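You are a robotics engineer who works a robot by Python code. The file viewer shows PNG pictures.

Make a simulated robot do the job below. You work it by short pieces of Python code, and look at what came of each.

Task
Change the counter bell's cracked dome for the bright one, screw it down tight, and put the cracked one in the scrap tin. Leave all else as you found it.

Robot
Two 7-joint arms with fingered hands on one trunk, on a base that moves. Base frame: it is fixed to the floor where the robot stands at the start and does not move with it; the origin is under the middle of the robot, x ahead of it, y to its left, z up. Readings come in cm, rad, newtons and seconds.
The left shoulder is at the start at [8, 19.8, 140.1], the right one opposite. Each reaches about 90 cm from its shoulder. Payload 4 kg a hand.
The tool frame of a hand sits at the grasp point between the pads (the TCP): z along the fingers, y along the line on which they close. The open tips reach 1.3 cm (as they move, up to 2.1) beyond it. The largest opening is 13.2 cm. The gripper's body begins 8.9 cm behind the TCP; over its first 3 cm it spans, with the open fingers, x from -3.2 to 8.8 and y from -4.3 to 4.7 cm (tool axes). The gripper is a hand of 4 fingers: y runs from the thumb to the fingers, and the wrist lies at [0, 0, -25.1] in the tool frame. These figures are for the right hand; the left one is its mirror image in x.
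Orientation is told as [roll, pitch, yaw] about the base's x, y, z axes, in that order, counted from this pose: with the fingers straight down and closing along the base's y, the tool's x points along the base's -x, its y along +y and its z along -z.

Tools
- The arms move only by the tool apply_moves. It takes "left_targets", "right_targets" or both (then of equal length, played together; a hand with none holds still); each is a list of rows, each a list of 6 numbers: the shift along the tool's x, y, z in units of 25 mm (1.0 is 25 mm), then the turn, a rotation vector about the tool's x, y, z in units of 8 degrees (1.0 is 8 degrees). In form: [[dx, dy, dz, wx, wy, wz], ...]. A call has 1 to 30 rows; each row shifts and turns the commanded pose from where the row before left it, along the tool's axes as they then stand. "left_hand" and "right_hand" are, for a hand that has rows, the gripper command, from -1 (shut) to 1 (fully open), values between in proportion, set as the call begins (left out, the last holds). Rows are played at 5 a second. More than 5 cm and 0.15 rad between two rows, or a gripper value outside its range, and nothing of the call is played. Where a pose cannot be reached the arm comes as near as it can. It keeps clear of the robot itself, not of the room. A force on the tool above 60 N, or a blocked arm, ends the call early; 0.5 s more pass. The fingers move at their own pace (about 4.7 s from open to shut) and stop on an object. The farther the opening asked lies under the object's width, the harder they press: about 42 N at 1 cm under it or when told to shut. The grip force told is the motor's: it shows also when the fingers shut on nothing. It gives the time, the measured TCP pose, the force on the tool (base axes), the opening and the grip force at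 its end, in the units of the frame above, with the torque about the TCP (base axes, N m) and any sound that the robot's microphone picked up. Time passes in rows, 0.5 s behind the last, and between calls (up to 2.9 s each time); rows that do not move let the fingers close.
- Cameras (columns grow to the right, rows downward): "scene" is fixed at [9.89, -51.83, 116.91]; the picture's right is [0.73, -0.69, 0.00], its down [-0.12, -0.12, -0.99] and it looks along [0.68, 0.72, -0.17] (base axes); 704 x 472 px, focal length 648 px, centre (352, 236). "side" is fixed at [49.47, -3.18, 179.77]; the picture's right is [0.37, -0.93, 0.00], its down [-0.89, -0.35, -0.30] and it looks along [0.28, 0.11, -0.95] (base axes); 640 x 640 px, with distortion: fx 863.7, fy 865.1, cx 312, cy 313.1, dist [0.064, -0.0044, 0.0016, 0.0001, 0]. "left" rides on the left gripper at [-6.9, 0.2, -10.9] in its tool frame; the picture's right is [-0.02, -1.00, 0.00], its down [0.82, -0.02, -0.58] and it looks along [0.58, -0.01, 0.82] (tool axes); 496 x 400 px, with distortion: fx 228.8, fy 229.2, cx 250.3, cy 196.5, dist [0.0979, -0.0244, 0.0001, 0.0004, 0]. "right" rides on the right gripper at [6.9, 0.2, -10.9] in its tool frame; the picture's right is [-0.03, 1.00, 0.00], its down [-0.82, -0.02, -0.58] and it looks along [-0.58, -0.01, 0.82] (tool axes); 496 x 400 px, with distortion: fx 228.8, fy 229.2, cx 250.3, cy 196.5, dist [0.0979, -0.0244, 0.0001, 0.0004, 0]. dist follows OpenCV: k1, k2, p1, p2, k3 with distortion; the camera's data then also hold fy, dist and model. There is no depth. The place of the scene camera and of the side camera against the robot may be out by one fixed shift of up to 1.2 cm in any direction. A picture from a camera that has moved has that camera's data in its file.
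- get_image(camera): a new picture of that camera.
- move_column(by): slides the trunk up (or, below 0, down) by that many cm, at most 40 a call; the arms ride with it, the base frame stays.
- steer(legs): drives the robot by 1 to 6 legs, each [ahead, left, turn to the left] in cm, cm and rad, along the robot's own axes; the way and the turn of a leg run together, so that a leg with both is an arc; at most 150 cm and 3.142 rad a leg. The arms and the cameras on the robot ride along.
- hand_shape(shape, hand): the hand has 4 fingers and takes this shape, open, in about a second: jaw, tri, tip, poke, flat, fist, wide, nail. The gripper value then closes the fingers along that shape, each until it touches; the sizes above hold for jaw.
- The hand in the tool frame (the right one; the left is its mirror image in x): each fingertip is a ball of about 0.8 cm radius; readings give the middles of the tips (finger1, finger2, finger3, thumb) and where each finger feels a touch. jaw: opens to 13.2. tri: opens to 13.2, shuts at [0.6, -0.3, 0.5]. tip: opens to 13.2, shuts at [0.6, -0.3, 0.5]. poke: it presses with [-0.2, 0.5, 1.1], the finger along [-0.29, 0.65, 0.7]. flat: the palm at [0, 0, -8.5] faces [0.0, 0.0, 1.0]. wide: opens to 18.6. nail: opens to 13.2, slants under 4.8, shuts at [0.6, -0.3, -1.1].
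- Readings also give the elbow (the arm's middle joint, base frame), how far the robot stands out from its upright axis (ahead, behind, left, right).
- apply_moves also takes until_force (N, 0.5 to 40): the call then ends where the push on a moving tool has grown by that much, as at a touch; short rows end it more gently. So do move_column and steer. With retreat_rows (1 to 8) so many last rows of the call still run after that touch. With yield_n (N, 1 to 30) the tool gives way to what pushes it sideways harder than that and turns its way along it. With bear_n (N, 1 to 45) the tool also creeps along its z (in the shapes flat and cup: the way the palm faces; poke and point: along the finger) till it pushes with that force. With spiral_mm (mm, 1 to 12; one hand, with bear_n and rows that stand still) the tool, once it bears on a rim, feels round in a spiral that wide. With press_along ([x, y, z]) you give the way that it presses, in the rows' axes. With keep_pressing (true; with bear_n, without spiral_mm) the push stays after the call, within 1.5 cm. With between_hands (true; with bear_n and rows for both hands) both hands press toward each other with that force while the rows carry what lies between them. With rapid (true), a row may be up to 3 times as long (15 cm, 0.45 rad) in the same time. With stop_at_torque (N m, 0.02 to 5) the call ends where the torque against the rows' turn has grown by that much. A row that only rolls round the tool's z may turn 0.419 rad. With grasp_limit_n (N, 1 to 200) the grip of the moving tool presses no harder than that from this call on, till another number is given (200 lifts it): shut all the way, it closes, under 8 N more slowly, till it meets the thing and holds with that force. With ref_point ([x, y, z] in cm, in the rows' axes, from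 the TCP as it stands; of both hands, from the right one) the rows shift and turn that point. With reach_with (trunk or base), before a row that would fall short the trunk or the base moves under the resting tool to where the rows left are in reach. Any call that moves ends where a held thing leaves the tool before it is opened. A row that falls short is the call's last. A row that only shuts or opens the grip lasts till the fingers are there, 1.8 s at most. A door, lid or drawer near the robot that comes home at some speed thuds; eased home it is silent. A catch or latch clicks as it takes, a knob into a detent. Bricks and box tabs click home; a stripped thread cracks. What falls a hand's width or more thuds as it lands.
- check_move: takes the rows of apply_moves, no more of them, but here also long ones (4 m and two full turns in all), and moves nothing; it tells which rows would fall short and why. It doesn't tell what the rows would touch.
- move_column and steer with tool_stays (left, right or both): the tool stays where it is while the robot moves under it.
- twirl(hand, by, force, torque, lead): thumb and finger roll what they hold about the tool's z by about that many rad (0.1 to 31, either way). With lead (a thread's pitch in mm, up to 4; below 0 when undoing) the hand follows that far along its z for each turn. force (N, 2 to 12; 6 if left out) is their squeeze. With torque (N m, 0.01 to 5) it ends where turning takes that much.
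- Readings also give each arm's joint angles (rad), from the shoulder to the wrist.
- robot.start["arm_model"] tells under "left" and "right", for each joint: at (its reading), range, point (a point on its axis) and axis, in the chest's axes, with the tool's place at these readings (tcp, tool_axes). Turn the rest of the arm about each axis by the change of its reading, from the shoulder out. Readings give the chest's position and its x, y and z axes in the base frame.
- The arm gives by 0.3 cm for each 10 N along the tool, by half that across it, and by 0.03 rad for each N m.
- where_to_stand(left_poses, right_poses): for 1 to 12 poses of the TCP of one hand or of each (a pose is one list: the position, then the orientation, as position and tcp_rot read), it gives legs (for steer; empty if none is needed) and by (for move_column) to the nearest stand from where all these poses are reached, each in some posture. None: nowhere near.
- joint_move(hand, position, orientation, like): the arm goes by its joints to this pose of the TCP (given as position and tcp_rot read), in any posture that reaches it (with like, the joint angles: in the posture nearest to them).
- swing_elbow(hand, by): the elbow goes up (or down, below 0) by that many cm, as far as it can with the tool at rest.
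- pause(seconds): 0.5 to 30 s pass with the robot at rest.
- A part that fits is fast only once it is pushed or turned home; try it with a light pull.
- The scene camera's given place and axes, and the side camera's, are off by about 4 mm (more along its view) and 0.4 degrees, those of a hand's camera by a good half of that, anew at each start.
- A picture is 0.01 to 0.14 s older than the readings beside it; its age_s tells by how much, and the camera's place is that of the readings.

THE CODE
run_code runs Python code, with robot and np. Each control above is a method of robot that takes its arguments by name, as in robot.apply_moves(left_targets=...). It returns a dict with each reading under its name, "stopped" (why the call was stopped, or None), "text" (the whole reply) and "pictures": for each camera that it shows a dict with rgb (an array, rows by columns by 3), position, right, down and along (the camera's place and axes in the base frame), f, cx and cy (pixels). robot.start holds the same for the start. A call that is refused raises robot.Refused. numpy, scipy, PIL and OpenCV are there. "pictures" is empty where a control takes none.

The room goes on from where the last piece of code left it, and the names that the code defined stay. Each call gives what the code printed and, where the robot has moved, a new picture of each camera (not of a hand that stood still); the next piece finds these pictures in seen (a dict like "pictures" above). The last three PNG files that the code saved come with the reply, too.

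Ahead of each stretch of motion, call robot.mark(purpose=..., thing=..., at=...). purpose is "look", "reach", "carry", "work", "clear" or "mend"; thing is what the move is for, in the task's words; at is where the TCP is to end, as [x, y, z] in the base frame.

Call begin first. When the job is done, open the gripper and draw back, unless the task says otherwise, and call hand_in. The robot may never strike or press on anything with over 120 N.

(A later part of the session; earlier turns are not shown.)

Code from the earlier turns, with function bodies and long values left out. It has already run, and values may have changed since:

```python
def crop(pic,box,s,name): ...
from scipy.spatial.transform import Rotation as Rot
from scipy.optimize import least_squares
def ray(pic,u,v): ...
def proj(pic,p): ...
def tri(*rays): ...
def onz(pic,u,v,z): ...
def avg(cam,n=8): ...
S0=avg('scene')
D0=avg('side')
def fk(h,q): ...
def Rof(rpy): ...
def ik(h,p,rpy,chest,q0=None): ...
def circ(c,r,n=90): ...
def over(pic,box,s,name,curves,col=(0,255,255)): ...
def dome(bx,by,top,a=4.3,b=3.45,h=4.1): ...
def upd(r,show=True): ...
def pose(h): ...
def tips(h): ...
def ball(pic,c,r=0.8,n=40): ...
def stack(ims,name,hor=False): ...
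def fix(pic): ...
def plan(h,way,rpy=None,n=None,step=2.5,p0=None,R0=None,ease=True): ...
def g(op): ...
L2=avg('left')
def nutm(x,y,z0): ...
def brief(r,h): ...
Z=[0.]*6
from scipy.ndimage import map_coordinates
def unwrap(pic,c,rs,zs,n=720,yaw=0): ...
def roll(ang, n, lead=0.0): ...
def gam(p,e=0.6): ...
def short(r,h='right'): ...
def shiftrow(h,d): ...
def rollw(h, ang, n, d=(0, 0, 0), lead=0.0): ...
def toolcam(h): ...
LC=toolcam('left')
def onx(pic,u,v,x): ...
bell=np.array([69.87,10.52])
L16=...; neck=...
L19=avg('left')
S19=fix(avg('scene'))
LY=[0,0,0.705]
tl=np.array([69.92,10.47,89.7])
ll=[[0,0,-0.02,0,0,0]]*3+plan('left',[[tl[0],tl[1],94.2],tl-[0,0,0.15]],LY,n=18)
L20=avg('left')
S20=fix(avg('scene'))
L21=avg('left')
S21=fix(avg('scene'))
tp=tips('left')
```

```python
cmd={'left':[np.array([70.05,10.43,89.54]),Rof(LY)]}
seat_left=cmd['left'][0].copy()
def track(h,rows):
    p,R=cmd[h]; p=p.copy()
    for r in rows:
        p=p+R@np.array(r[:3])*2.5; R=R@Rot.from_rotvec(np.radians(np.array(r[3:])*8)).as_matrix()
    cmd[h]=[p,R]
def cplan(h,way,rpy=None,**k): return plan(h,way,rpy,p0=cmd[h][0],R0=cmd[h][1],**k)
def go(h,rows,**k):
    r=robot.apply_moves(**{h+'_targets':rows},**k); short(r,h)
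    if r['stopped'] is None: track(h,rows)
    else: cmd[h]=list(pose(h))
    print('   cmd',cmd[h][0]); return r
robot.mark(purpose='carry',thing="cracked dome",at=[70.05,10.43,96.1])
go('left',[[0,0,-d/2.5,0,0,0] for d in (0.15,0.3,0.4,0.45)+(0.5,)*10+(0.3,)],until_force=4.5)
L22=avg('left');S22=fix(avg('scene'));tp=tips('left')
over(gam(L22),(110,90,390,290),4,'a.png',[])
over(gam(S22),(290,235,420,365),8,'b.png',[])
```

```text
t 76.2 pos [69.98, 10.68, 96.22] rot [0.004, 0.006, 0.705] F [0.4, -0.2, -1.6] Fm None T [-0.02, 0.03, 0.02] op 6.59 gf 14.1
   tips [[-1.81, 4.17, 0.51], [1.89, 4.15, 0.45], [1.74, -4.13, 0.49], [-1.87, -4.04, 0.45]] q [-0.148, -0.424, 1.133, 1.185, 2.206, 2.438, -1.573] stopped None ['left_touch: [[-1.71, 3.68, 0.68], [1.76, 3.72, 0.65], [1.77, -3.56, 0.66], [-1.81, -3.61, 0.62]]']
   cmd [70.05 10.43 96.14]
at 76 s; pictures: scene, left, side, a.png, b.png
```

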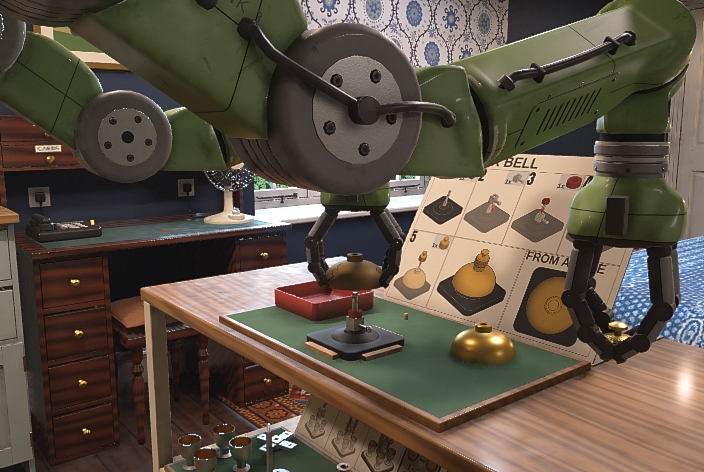

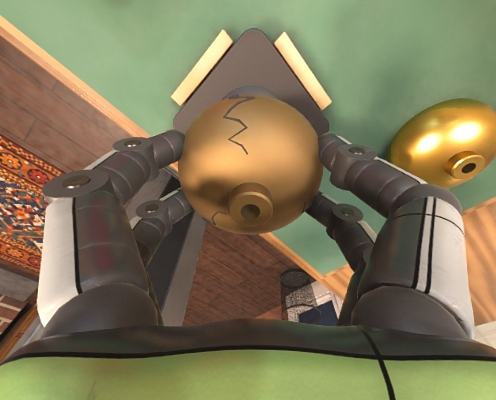

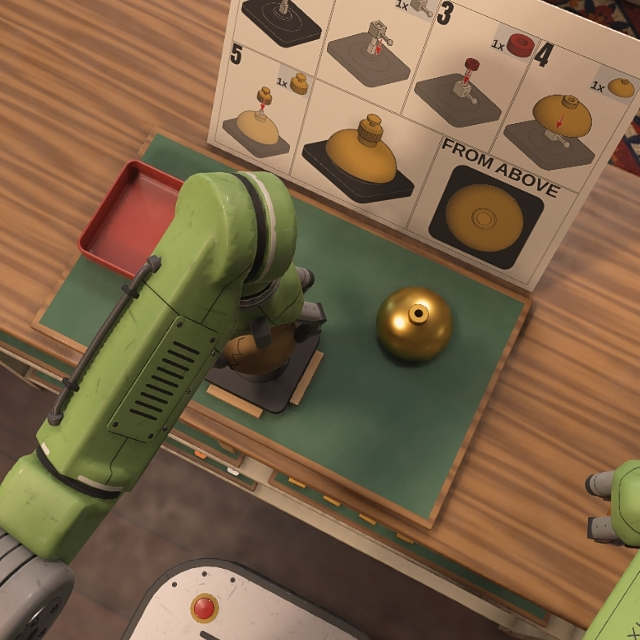

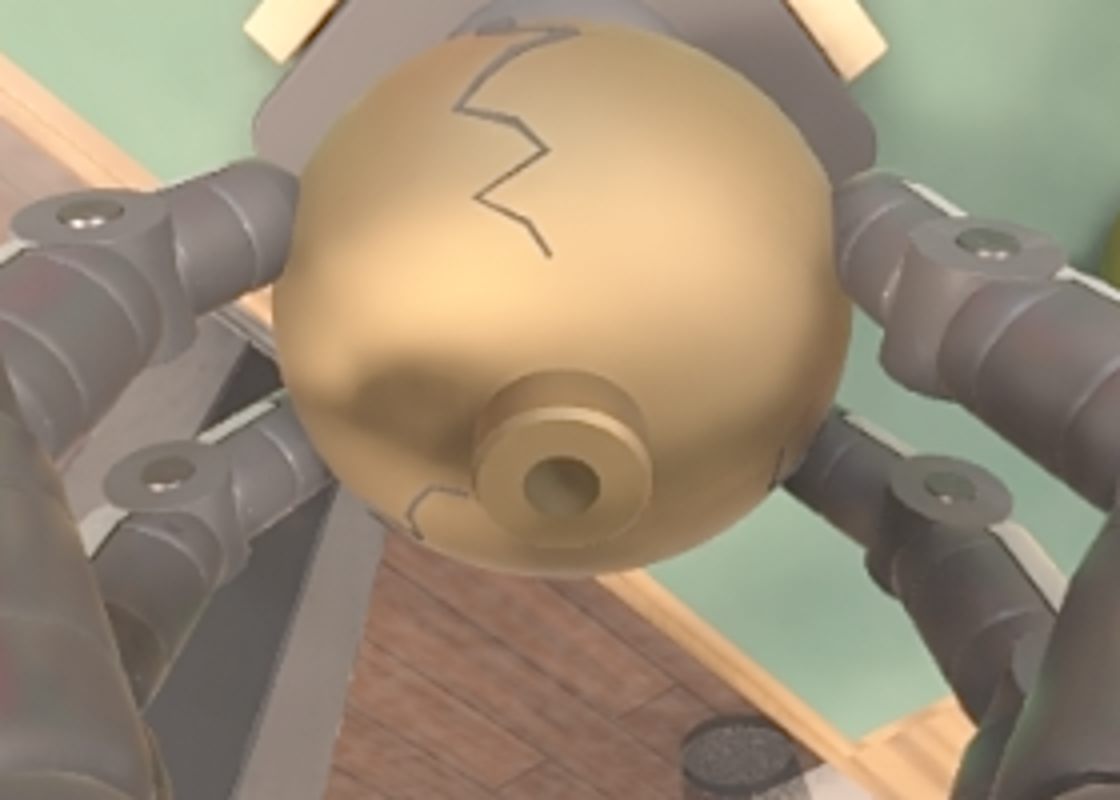

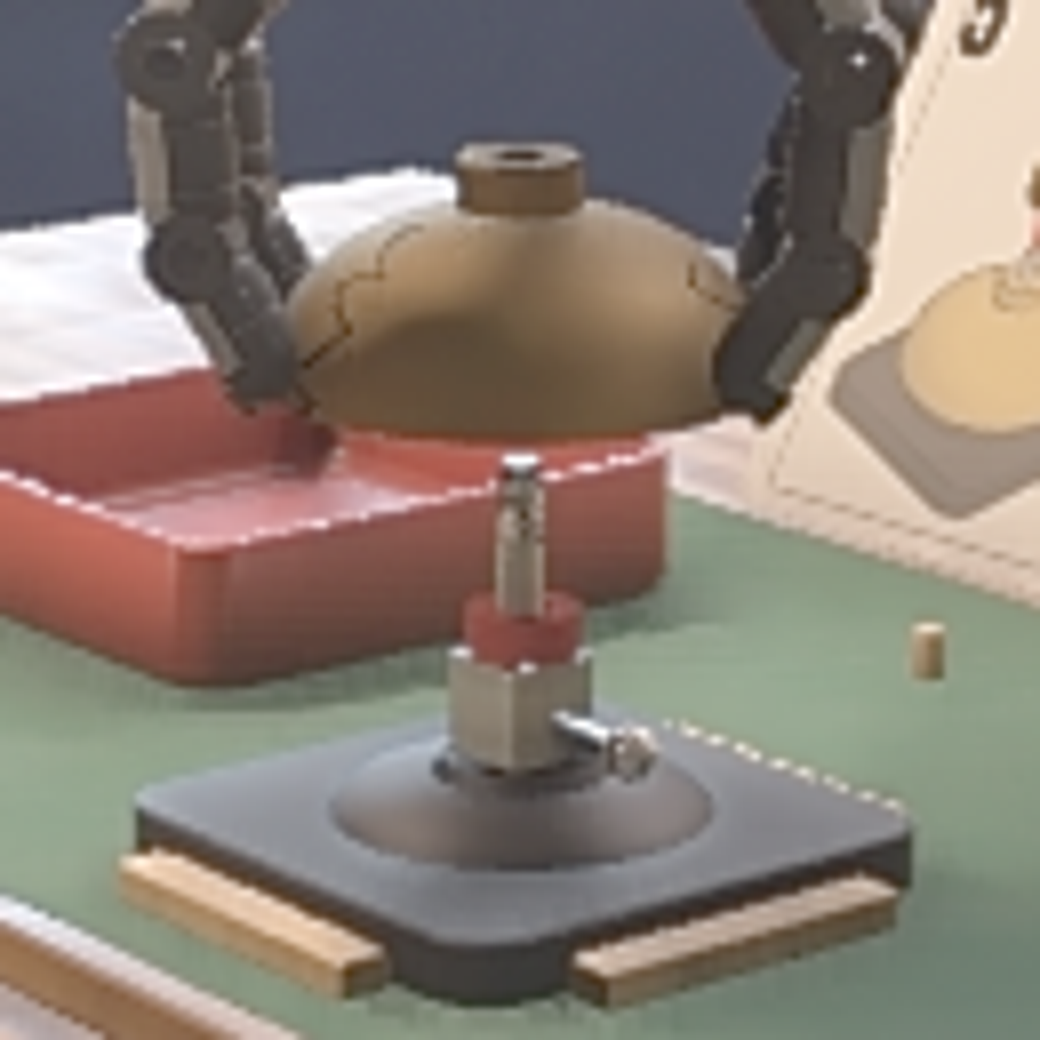

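```python
def cp(u,v): return onz(D0,65+u/6,148+v/6,89.87)[:2]
E={'far':[cp(450,93),cp(895,308)],'near':[cp(130,618),cp(585,838)],'left':[cp(352,135),cp(108,535)],'right':[cp(920,365),cp(672,805)]}
ex=np.array([np.cos(-0.08),np.sin(-0.08)]);ey=np.array([-ex[1],ex[0]])
for k,v in E.items(): print(k,[(round(float(p@ex),2),round(float(p@ey),2)) for p in v])
a=np.mean([p@ex for p in E['far']+E['near']]);b=np.mean([p@ey for p in E['left']+E['right']])
tin_app=a*ex+b*ey; print(tin_app)
tin=tin_app-np.array([70.05,11.15])+np.array([69.98,10.5]); print(tin)
def sq(c,h,z):
    t=np.linspace(-h,h,30); return [np.array([[*(c+ex*u+ey*s*h),z] for u in t]+[[*(c+ey*u+ex*s*h),z] for u in t]) for s in (-1,1)]
over(D0,(65,148,240,308),6,'a.png',sq(tin_app,6.15,89.87))
over(gam(L2),(230,0,496,200),4,'b.png',sq(tin,6.15,89.1))
over(S0,(265,268,385,328),10,'c.png',sq(tin_app,6.3,89.87)+sq(tin_app,6.3,86.75))
```

```text
far [(82.29, 39.09), (82.13, 29.35)]
near [(70.29, 39.03), (70.26, 29.4)]
left [(80.68, 40.32), (71.53, 40.24)]
right [(81.3, 28.37), (71.53, 28.29)]
[78.739 28.101]
[78.669 27.451]
at 76 s; pictures: a.png, b.png, c.png
```

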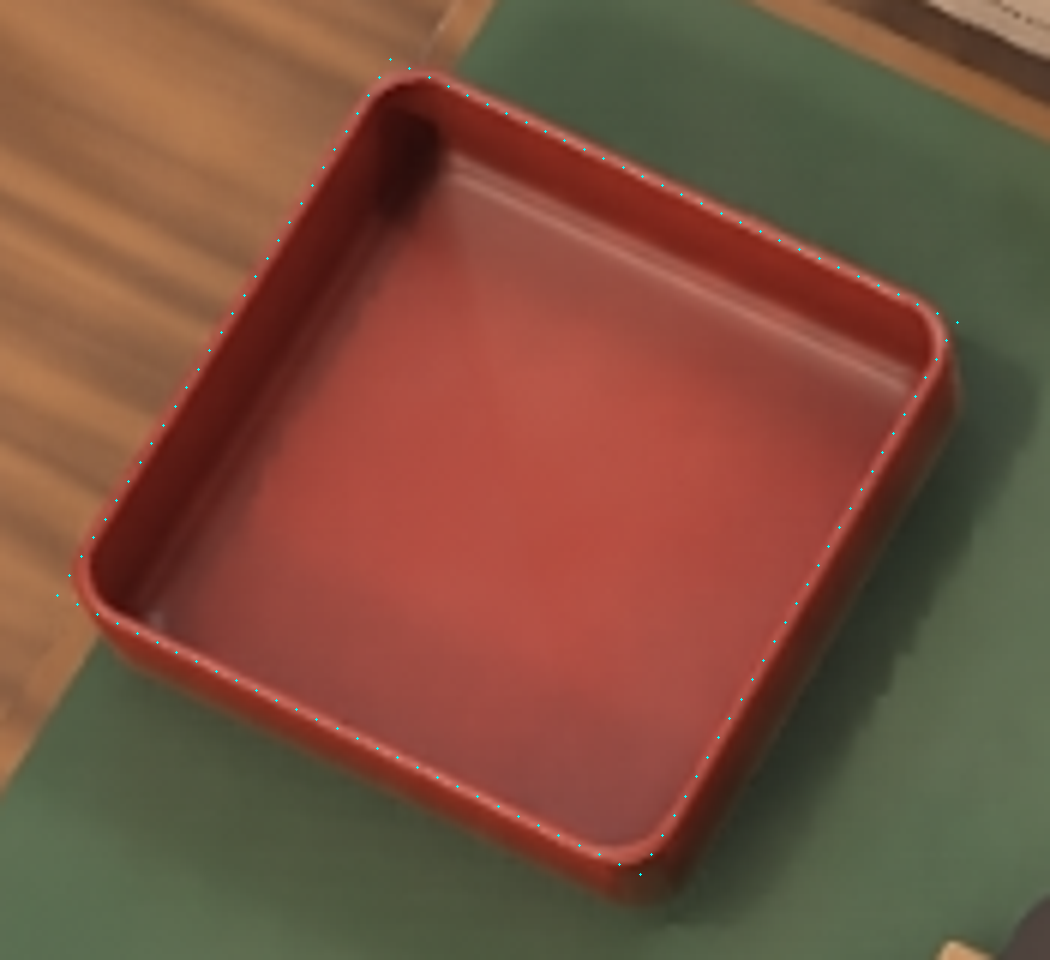

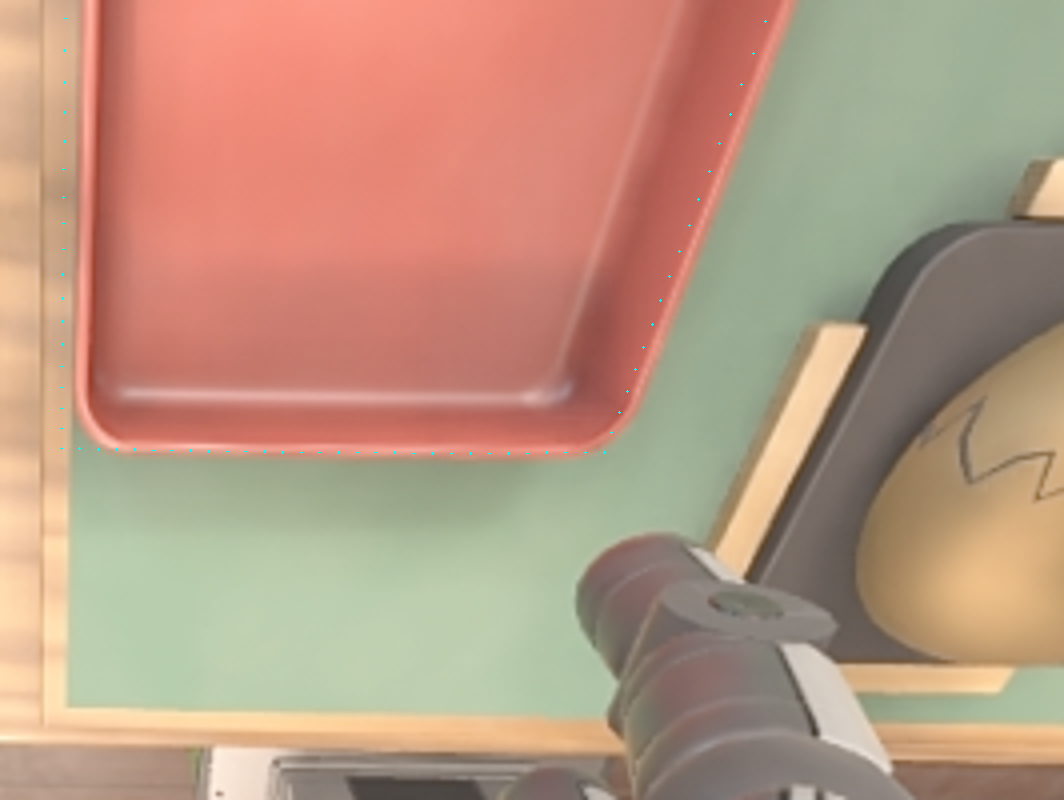

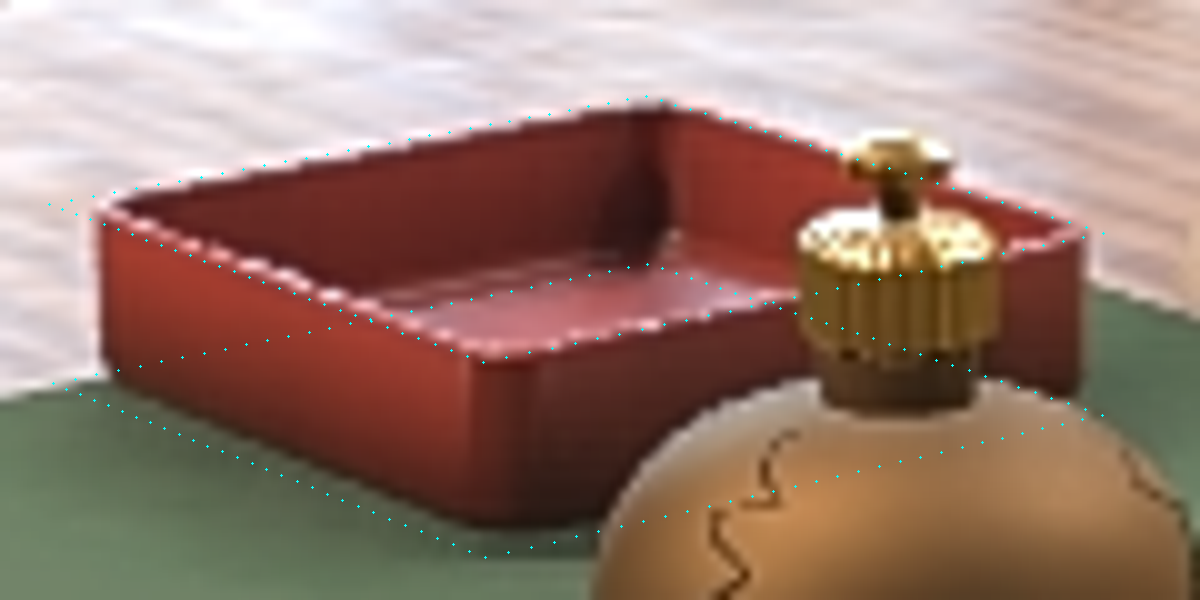

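```python
tt=np.array([78.7,27.15])
rows=cplan('left',[[73,17,97.5],[*tt,97],[*tt,91.8]],None,n=11)
c=robot.check_move(left_targets=rows)['text']; assert 'every row' in c,c
robot.mark(purpose='carry',thing="cracked dome to the scrap tin",at=[78.7,27.15,88.7])
r=go('left',rows)
if r['stopped'] is None:
    go('left',cplan('left',[[*tt,88.7]],None,n=8),until_force=2.5)
L23=avg('left');S23=fix(avg('scene'))
over(gam(L23),(20,0,480,330),2.5,'a.png',[])
over(gam(S23),(262,235,392,335),8,'b.png',[])
```

```text
t 79.6 pos [78.63, 27.05, 91.63] rot [-0.001, 0.003, 0.708] F [0.4, 1.1, -0.6] Fm None T [0.01, -0.01, -0.01] op 6.58 gf 13.8
   tips [[-1.82, 4.1, 0.56], [1.8, 4.22, 0.59], [1.74, -4.13, 0.49], [-1.87, -4.04, 0.45]] q [0.26, -0.03, 0.866, 0.909, 2.386, 2.169, -1.801] stopped None ['left_touch: [[-1.78, 3.71, 0.67], [1.71, 3.69, 0.69], [1.71, -3.64, 0.66], [-1.77, -3.56, 0.7]]']
   cmd [78.7  27.15 91.8 ]
t 81.7 pos [78.55, 27.22, 88.57] rot [-0.001, 0.003, 0.708] F [0.4, -0.5, -1.2] Fm None T [-0.02, 0.02, 0.03] op 6.59 gf 14.1
   tips [[-1.82, 4.1, 0.56], [1.8, 4.22, 0.59], [1.74, -4.13, 0.49], [-1.81, -4.11, 0.5]] q [0.264, -0.005, 0.78, 0.901, 2.449, 2.061, -1.742] stopped None ['left_touch: [[-1.77, 3.53, 0.73], [1.69, 3.77, 0.69], [1.66, -3.58, 0.69], [-1.64, -3.64, 0.75]]']
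   cmd [78.7  27.15 88.7 ]
at 82 s; pictures: scene, left, side, a.png, b.png
```

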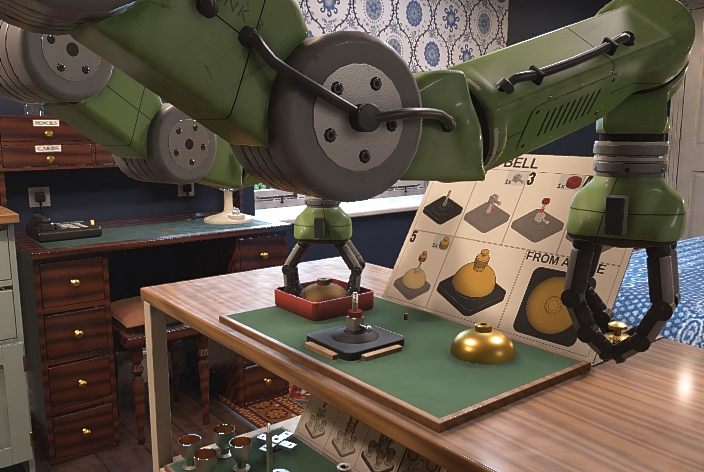

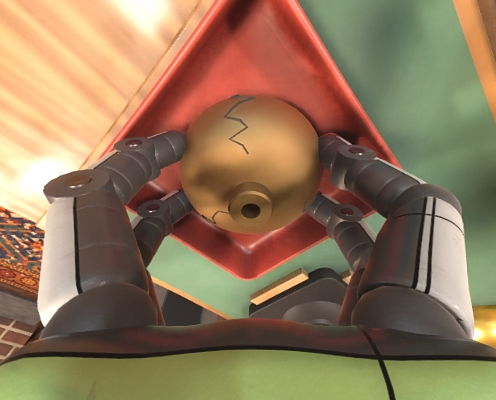

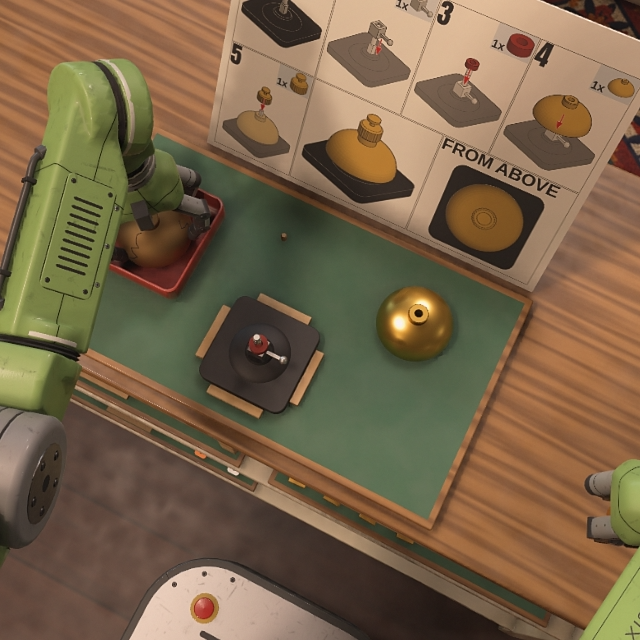

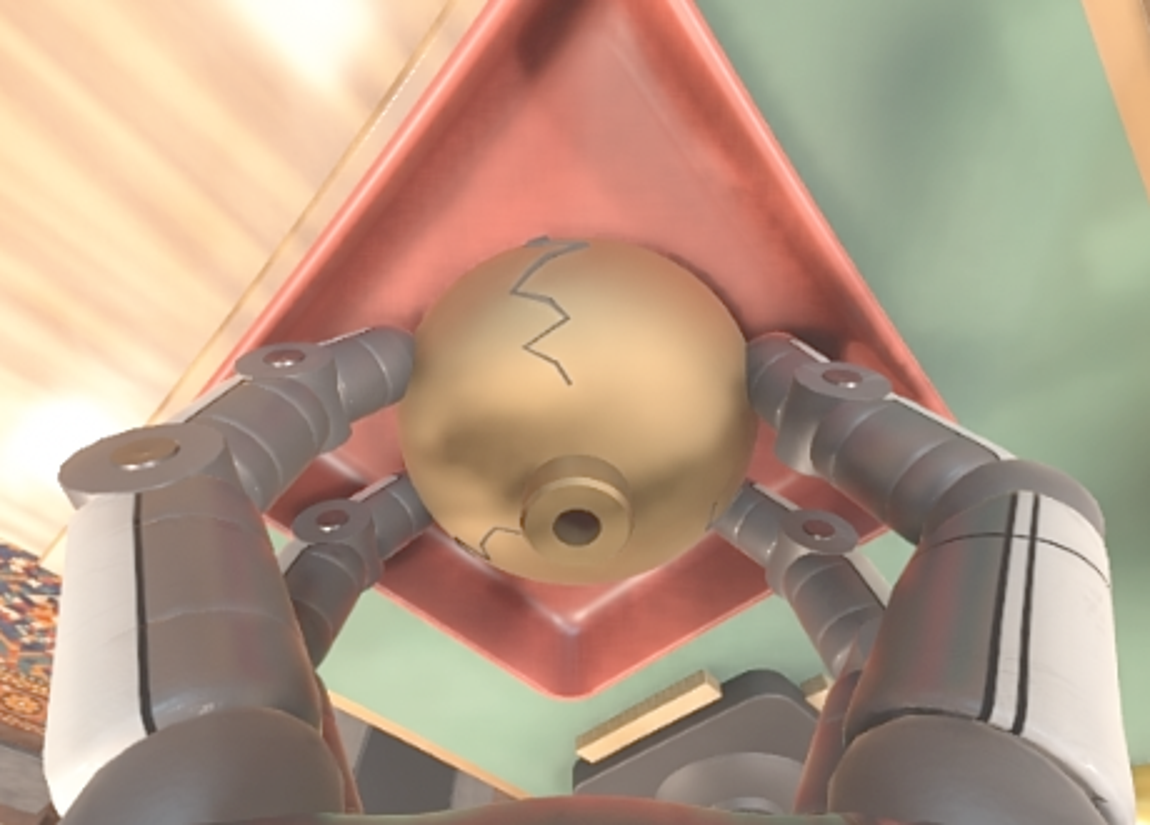

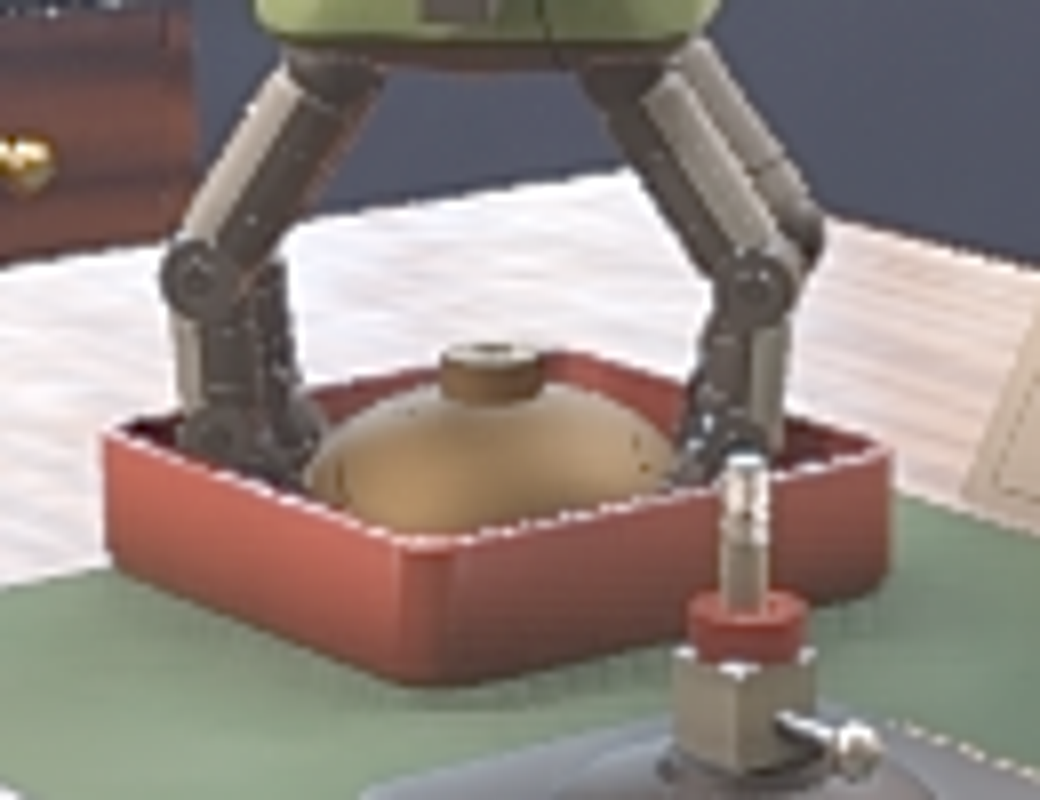

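```python
br=np.array([79.72,-4.15])
ims=[]
for Lp in (L16,L19,L22):
    u,v=proj(Lp,[*br,90.1]); u=int(min(u,455)); v=int(v)
    ims.append(over(Lp,(u-40,v-50,u+40,v+30),6,None,[circ((*br,90.1),1.1,40),circ((*br,90.1),.45,20)]))
stack(ims,'a.png',True)
D23=avg('side')
crop(D23,(225,320,305,385),12,'b.png')
```

```text
at 82 s; pictures: a.png, b.png
```

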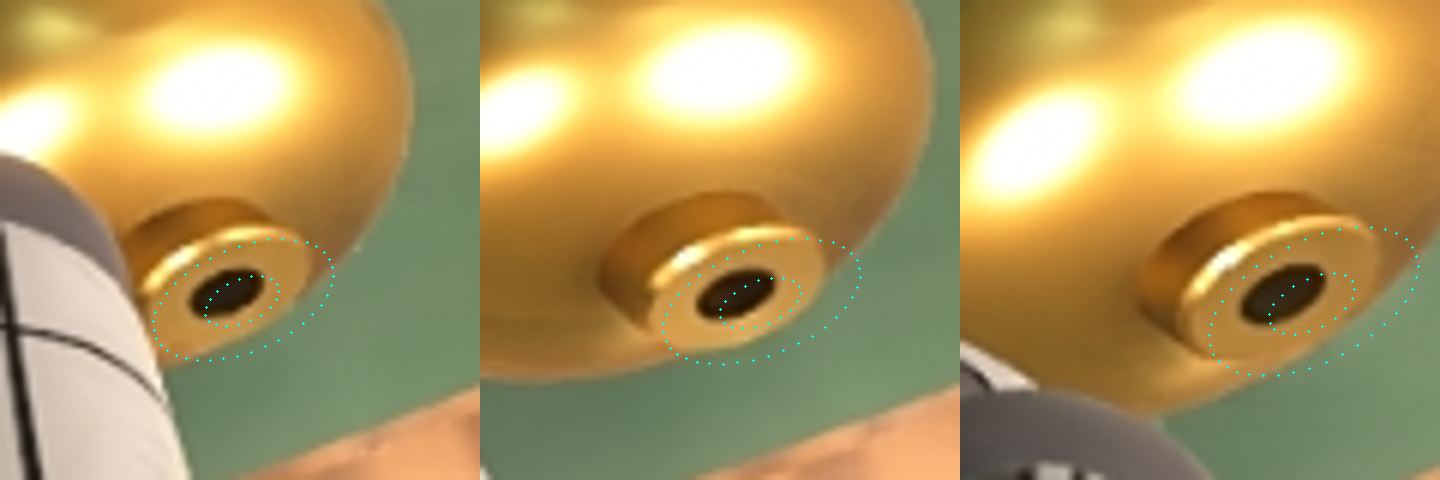

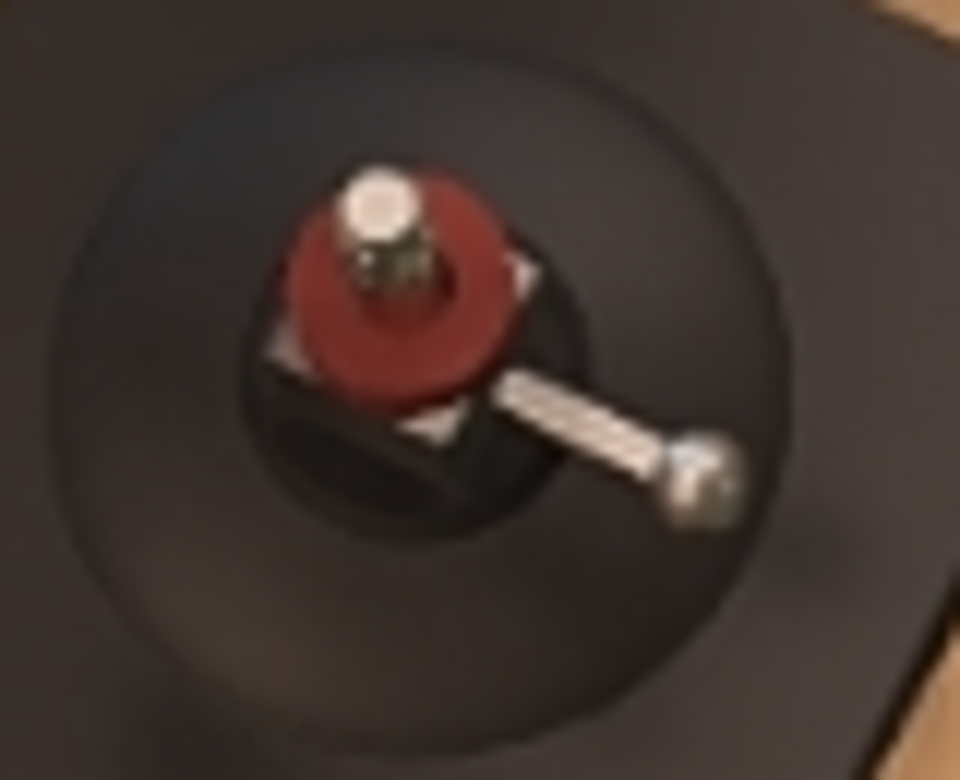

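```python
robot.mark(purpose='clear',thing="cracked dome in the scrap tin",at=[78.7,27.15,91.7])
r=go('left',[Z,Z]+[[0,0,-d/2.5,0,0,0] for d in (0.5,1.0,1.5)],left_hand=g(7.3))
assert r['stopped'] is None
rows=cplan('left',[[78.7,27.15,96],[*br,96],[*br,88.6]],None,n=17)
c=robot.check_move(left_targets=rows)['text']; assert 'every row' in c,c
robot.mark(purpose='reach',thing="bright dome",at=[79.72,-4.15,87.6])
go('left',rows,left_hand=g(9.4))
L24=avg('left');S24=fix(avg('scene'));tp=tips('left')
stack([over(gam(p),(130,90,370,250),5,None,[]) for p in (L21,L24)],'a.png')
over(gam(S24),(420,285,550,380),8,'b.png',[ball(S24,c) for c in tp[1:3]])
```

```text
t 83.8 pos [78.73, 27.24, 91.65] rot [-0.003, 0.001, 0.708] F [-0.3, 0.7, 0.3] Fm None T [0.0, 0.0, -0.02] op 7.25 gf 0.1
   tips [[-1.82, 4.43, 0.54], [1.83, 4.5, 0.52], [1.77, -4.4, 0.49], [-1.93, -4.56, 0.45]] q [0.264, -0.028, 0.866, 0.911, 2.386, 2.169, -1.805] stopped None []
   cmd [78.7  27.15 91.7 ]
t 88.3 pos [79.72, -4.21, 88.82] rot [-0.001, 0.003, 0.708] F [-0.5, -0.6, 0.1] Fm None T [0.0, 0.0, 0.0] op 8.88 gf 0.1
   tips [[-1.74, 5.53, 0.47], [1.78, 5.42, 0.56], [1.8, -5.53, 0.51], [-1.97, -5.5, 0.55]] q [-0.389, 0.333, 0.501, 0.791, 2.491, 1.983, -1.047] stopped None []
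   cmd [79.72 -4.15 88.6 ]
at 88 s; pictures: scene, left, side, a.png, b.png
```

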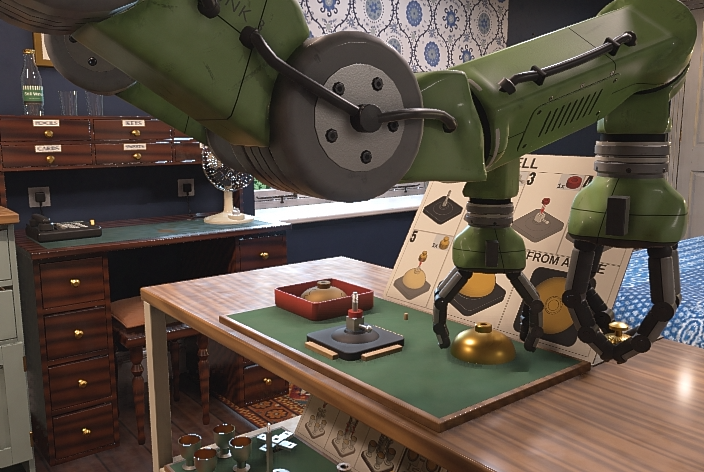

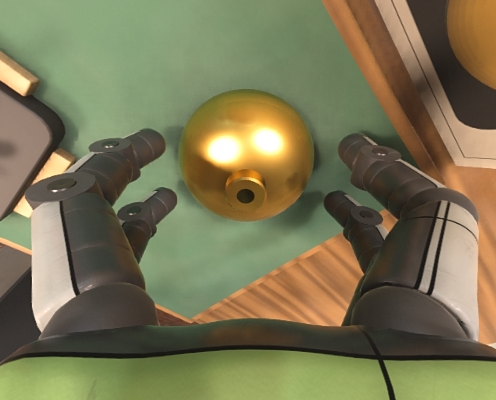

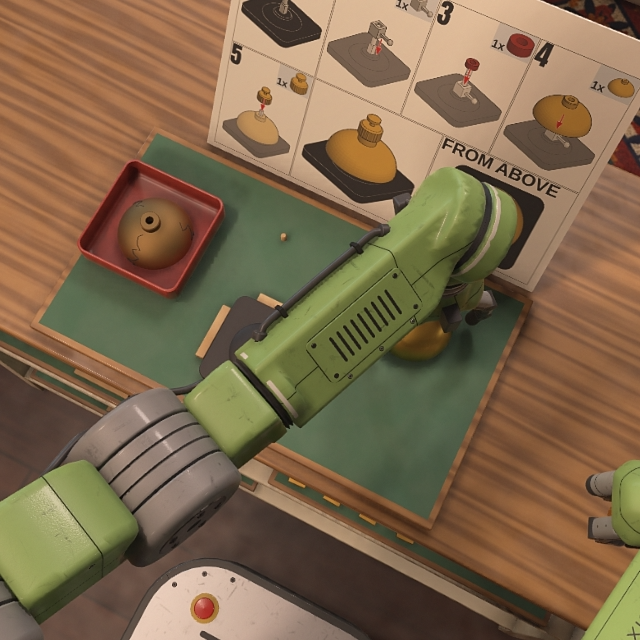

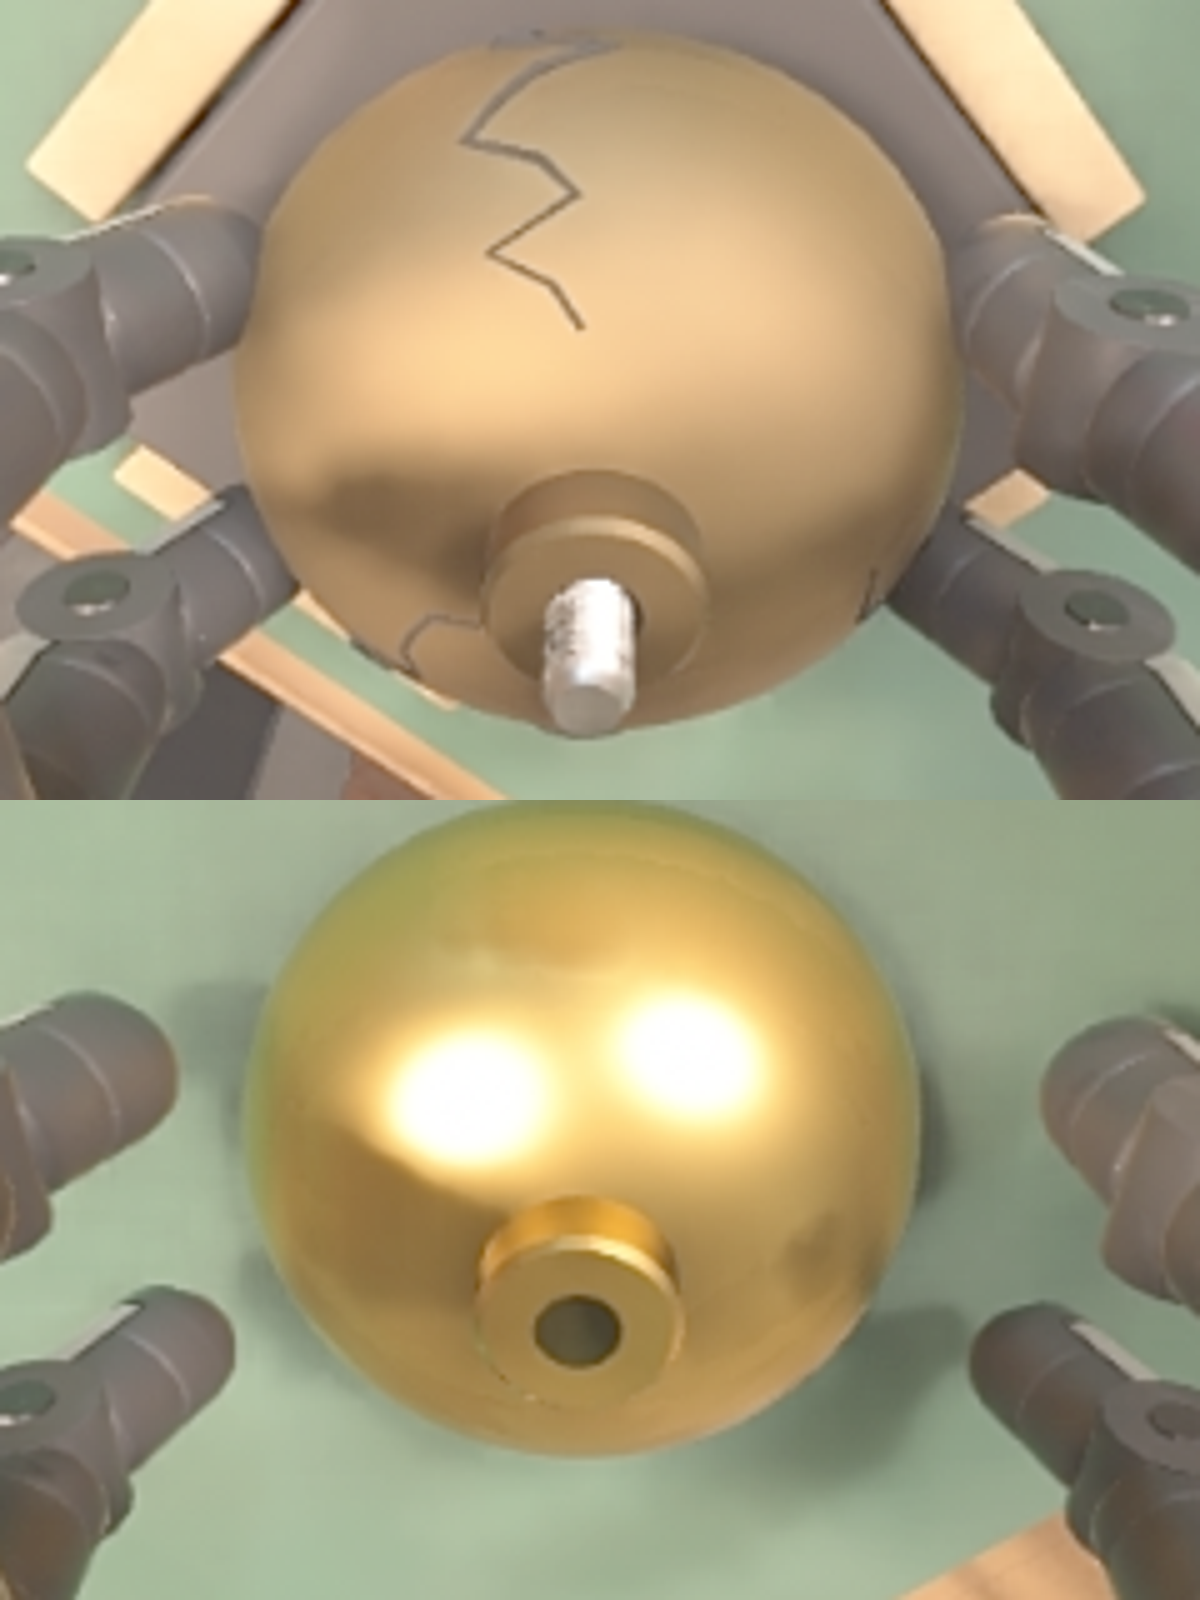

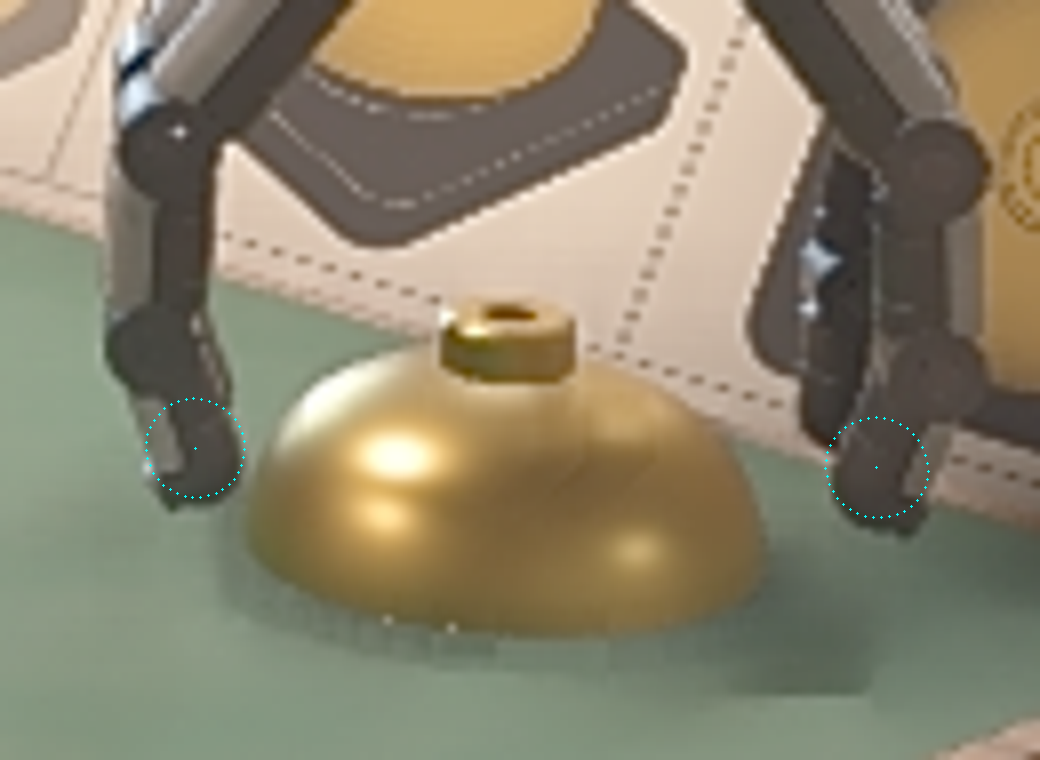

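```python
from scipy.spatial import ConvexHull
from scipy.ndimage import gaussian_filter
def dome_pts(x):
    # tool frame: x[:3] = centre of neck top, z down; x[3:5] tilt
    Rm=Rot.from_rotvec([x[3],x[4],0]).as_matrix() if len(x)>3 else np.eye(3)
    P_=np.vstack([circ((0,0,4.05-3.3*np.sin(t)),4.32*np.cos(t),180) for t in np.radians(np.arange(0,70,2.5))])
    return P_@Rm.T+x[:3], circ((0,0,0),0.45,25)[:-1]@Rm.T+x[:3]
def outline(x,angs,c):
    uv=proj(LC,dome_pts(x)[0]); h=uv[ConvexHull(uv).vertices]-c
    a=np.arctan2(h[:,1],h[:,0]); return np.interp(angs,a,np.hypot(*h.T),period=2*np.pi)
def holeline(x,angs,c):
    h=proj(LC,dome_pts(x)[1])-c; a=np.arctan2(h[:,1],h[:,0]); return np.interp(angs,a,np.hypot(*h.T),period=2*np.pi)
def edges(img,c,angs,r0,w):
    out=[]
    for a,r in zip(angs,r0):
        rs=r+np.arange(-w,w+.01,0.1)
        pr=np.stack([map_coordinates(img[...,k],[c[1]+rs*np.sin(a)-.5,c[0]+rs*np.cos(a)-.5],order=1) for k in range(3)],-1)
        gr=np.linalg.norm(gaussian_filter(np.gradient(pr,axis=0),(5,0)),axis=1); out.append(rs[np.argmax(gr)])
    return np.array(out)
def fitdome(pic,x0,hole=True,tilt=False):
    img=gam(pic)['rgb'].astype(float); x=np.array(list(x0)+([0,0] if tilt else []),float)
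    A=np.linspace(-np.pi,np.pi,90,endpoint=False); B=np.linspace(-np.pi,np.pi,24,endpoint=False)
    for w in (5,2.5,1.5):
        c=proj(LC,x[:3]+[0,0,3.5]); ch=proj(LC,x[:3])
        e=edges(img,c,A,outline(x,A,c),w); eh=edges(img,ch,B,holeline(x,B,ch),min(w,3.5))
        s=least_squares(lambda y:np.r_[outline(y,A,c)-e,(holeline(y,B,ch)-eh)*(1 if hole else 0)],x,loss='cauchy',f_scale=0.4,diff_step=None,x_scale=0.1); x=s.x
    return x,np.median(np.abs(s.fun))
for nm,Lp,x0,h in [('L20',L20,[0,0.25,-2.4],False),('L21',L21,[0,0.1,-2.4],False),('L22',L22,[0,0.05,-2.3],True),('L23',L23,[0,0.05,-2.3],True),('L24',L24,[0,0.3,-1.2],True)]:
    print(nm,fitdome(Lp,x0,False),fitdome(Lp,x0,h) if h else '',fitdome(Lp,x0,h,True) if h else '')
```

```text
L20 (array([ 0.007, -0.013, -2.497]), np.float64(0.07970656568983614))  
L21 (array([-0.011, -0.166, -2.505]), np.float64(0.10911532429507886))  
L22 (array([-0.017, -0.217, -2.383]), np.float64(0.21953908671230948)) (array([-0.021, -0.212, -2.371]), np.float64(0.3437258210373173)) (array([-0.057, -0.196, -2.363,  0.004,  0.012]), np.float64(0.2160233329227097))
L23 (array([-0.018, -0.244, -2.344]), np.float64(0.13479644173086314)) (array([-0.017, -0.234, -2.312]), np.float64(0.4830877514030085)) (array([-0.072, -0.216, -2.328,  0.006,  0.015]), np.float64(0.19590811805907649))
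L24 (array([-0.044,  0.033, -1.148]), np.float64(0.17815498004491914)) (array([-0.042,  0.039, -1.109]), np.float64(0.31083189370877307)) (array([-0.082,  0.054, -1.134,  0.005,  0.011]), np.float64(0.17709304258223302))
at 88 s; pictures: none, as the robot has not moved
```

```python
r=go('left',[[-0.03/2.5*f,0.25/2.5*f,1.2/2.5*f,0,0,0] for f in (0.35,0.35,0.3)],left_hand=g(8.2),until_force=3)
r=go('left',[Z]*5,left_hand=-1,grasp_limit_n=14)
L25=avg('left');S25=fix(avg('scene'))
print(fitdome(L25,[0,-0.2,-2.35],False),fitdome(L25,[0,-0.2,-2.35],True,True))
over(gam(S25),(420,285,550,380),8,'b.png',[])
```

```text
t 89.4 pos [79.49, -4.01, 87.71] rot [-0.001, 0.001, 0.708] F [0.9, -0.3, 1.6] Fm None T [0.05, -0.01, 0.02] op 7.72 gf 0.0
   tips [[-1.85, 4.63, 0.52], [1.8, 4.6, 0.51], [1.76, -4.63, 0.56], [-1.92, -4.7, 0.52]] q [-0.387, 0.326, 0.482, 0.794, 2.506, 1.95, -1.031] stopped None ['left_touch: [[-1.77, 4.78, 1.39], -, [1.87, -4.89, 1.55], -]']
   cmd [79.581 -3.94  87.4  ]
t 91.4 pos [79.51, -4.01, 87.7] rot [-0.001, 0.003, 0.708] F [0.0, 1.0, 2.8] Fm [-0.01, -0.01, 2.47] T [0.04, -0.01, 0.03] op 6.51 gf 14.4
   tips [[-1.83, 4.24, 0.52], [1.8, 4.07, 0.49], [1.76, -4.03, 0.55], [-1.9, -3.99, 0.49]] q [-0.386, 0.328, 0.48, 0.792, 2.508, 1.95, -1.031] stopped None ['left_touch: [[-1.66, 3.74, 0.65], [1.68, 3.57, 0.69], [1.69, -3.6, 0.8], [-1.74, -3.62, 0.69]]']
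   cmd [79.581 -3.94  87.4  ]
(array([-0.048, -0.251, -2.269]), np.float64(0.21995046716483202)) (array([-0.092, -0.239, -2.239,  0.006,  0.014]), np.float64(0.21093556166991778))
at 91 s; pictures: scene, left, side, b.png
```

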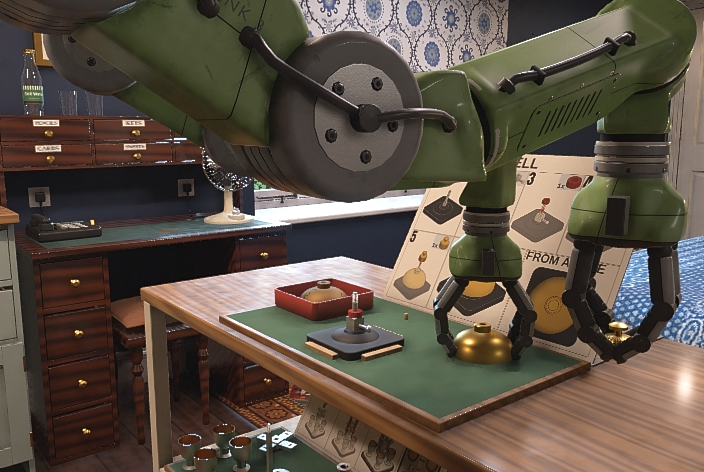

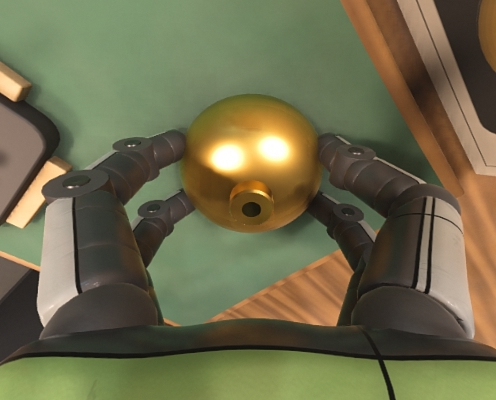

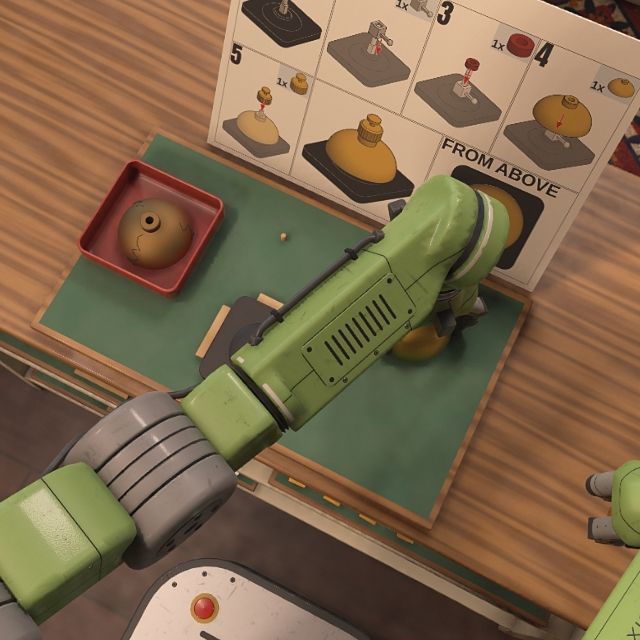

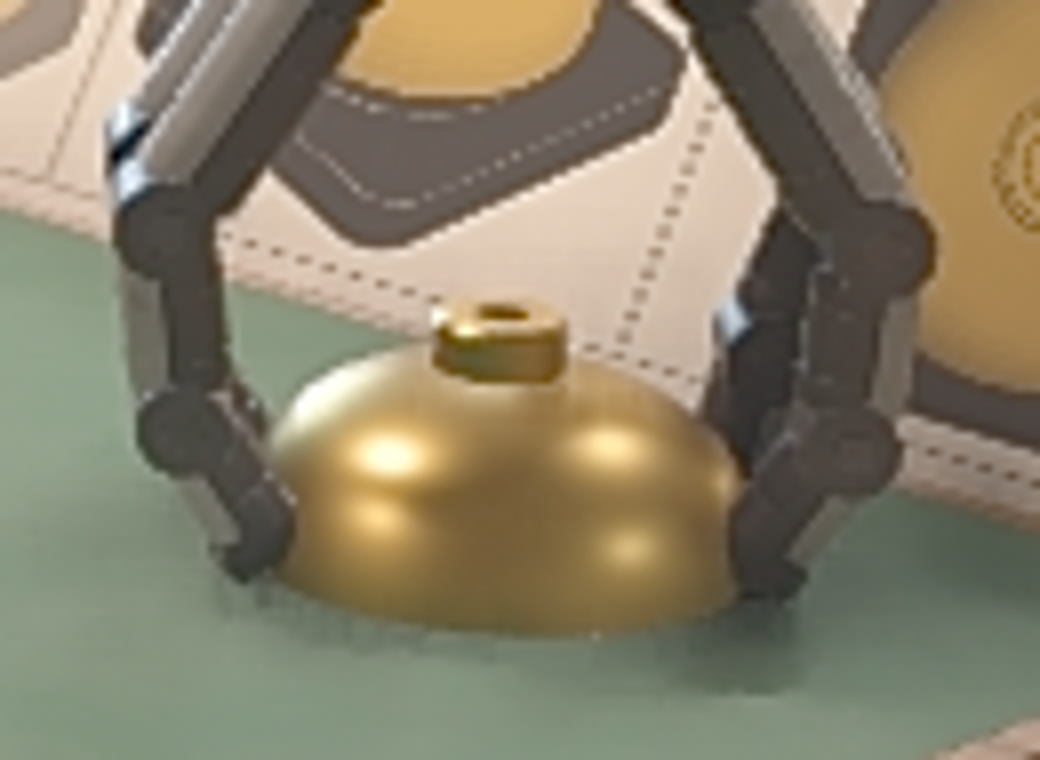

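```python
seat=seat_left+Rof(LY)@np.array([0.04,0.15,0]); print(seat)
p=cmd['left'][0]
rows=cplan('left',[[p[0],p[1],96.8],[72.5,7,96.8],[seat[0],seat[1],96.2]],None,n=16)
c=robot.check_move(left_targets=rows)['text']; assert 'every row' in c,c
robot.mark(purpose='carry',thing="bright dome onto the bell's post",at=[float(seat[0]),float(seat[1]),89.8])
go('left',rows)
L26=avg('left');S26=fix(avg('scene'));D26=avg('side')
print(fitdome(L26,[0,-0.2,-2.2],False),fitdome(L26,[0,-0.2,-2.2],True,True))
stack([over(gam(p),(315,245,395,335),9,None,[]) for p in (S22,S26)],'a.png',True)
stack([over(gam(p),(160,20,340,240),4,None,[]) for p in (L22,L26)],'b.png',True)
crop(D26,(205,290,335,400),8,'c.png')
```

```text
[69.922 10.518 89.54 ]
t 95.2 pos [69.74, 10.61, 96.3] rot [-0.001, 0.003, 0.708] F [-0.3, -0.1, -2.3] Fm None T [0.0, 0.01, -0.02] op 6.45 gf 13.7
   tips [[-1.75, 4.05, 0.48], [1.84, 4.0, 0.45], [1.76, -4.03, 0.55], [-1.9, -3.99, 0.49]] q [-0.15, -0.428, 1.121, 1.223, 2.183, 2.468, -1.592] stopped None ['left_touch: [[-1.77, 3.53, 0.69], [1.65, 3.47, 0.74], [1.74, -3.62, 0.7], [-1.71, -3.52, 0.69]]']
   cmd [69.922 10.518 96.2  ]
(array([-0.057, -0.271, -2.119]), np.float64(0.17660576324059818)) (array([-0.119, -0.262, -2.106,  0.002,  0.017]), np.float64(0.19199226050754348))
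at 95 s; pictures: scene, left, side, a.png, b.png, c.png
```

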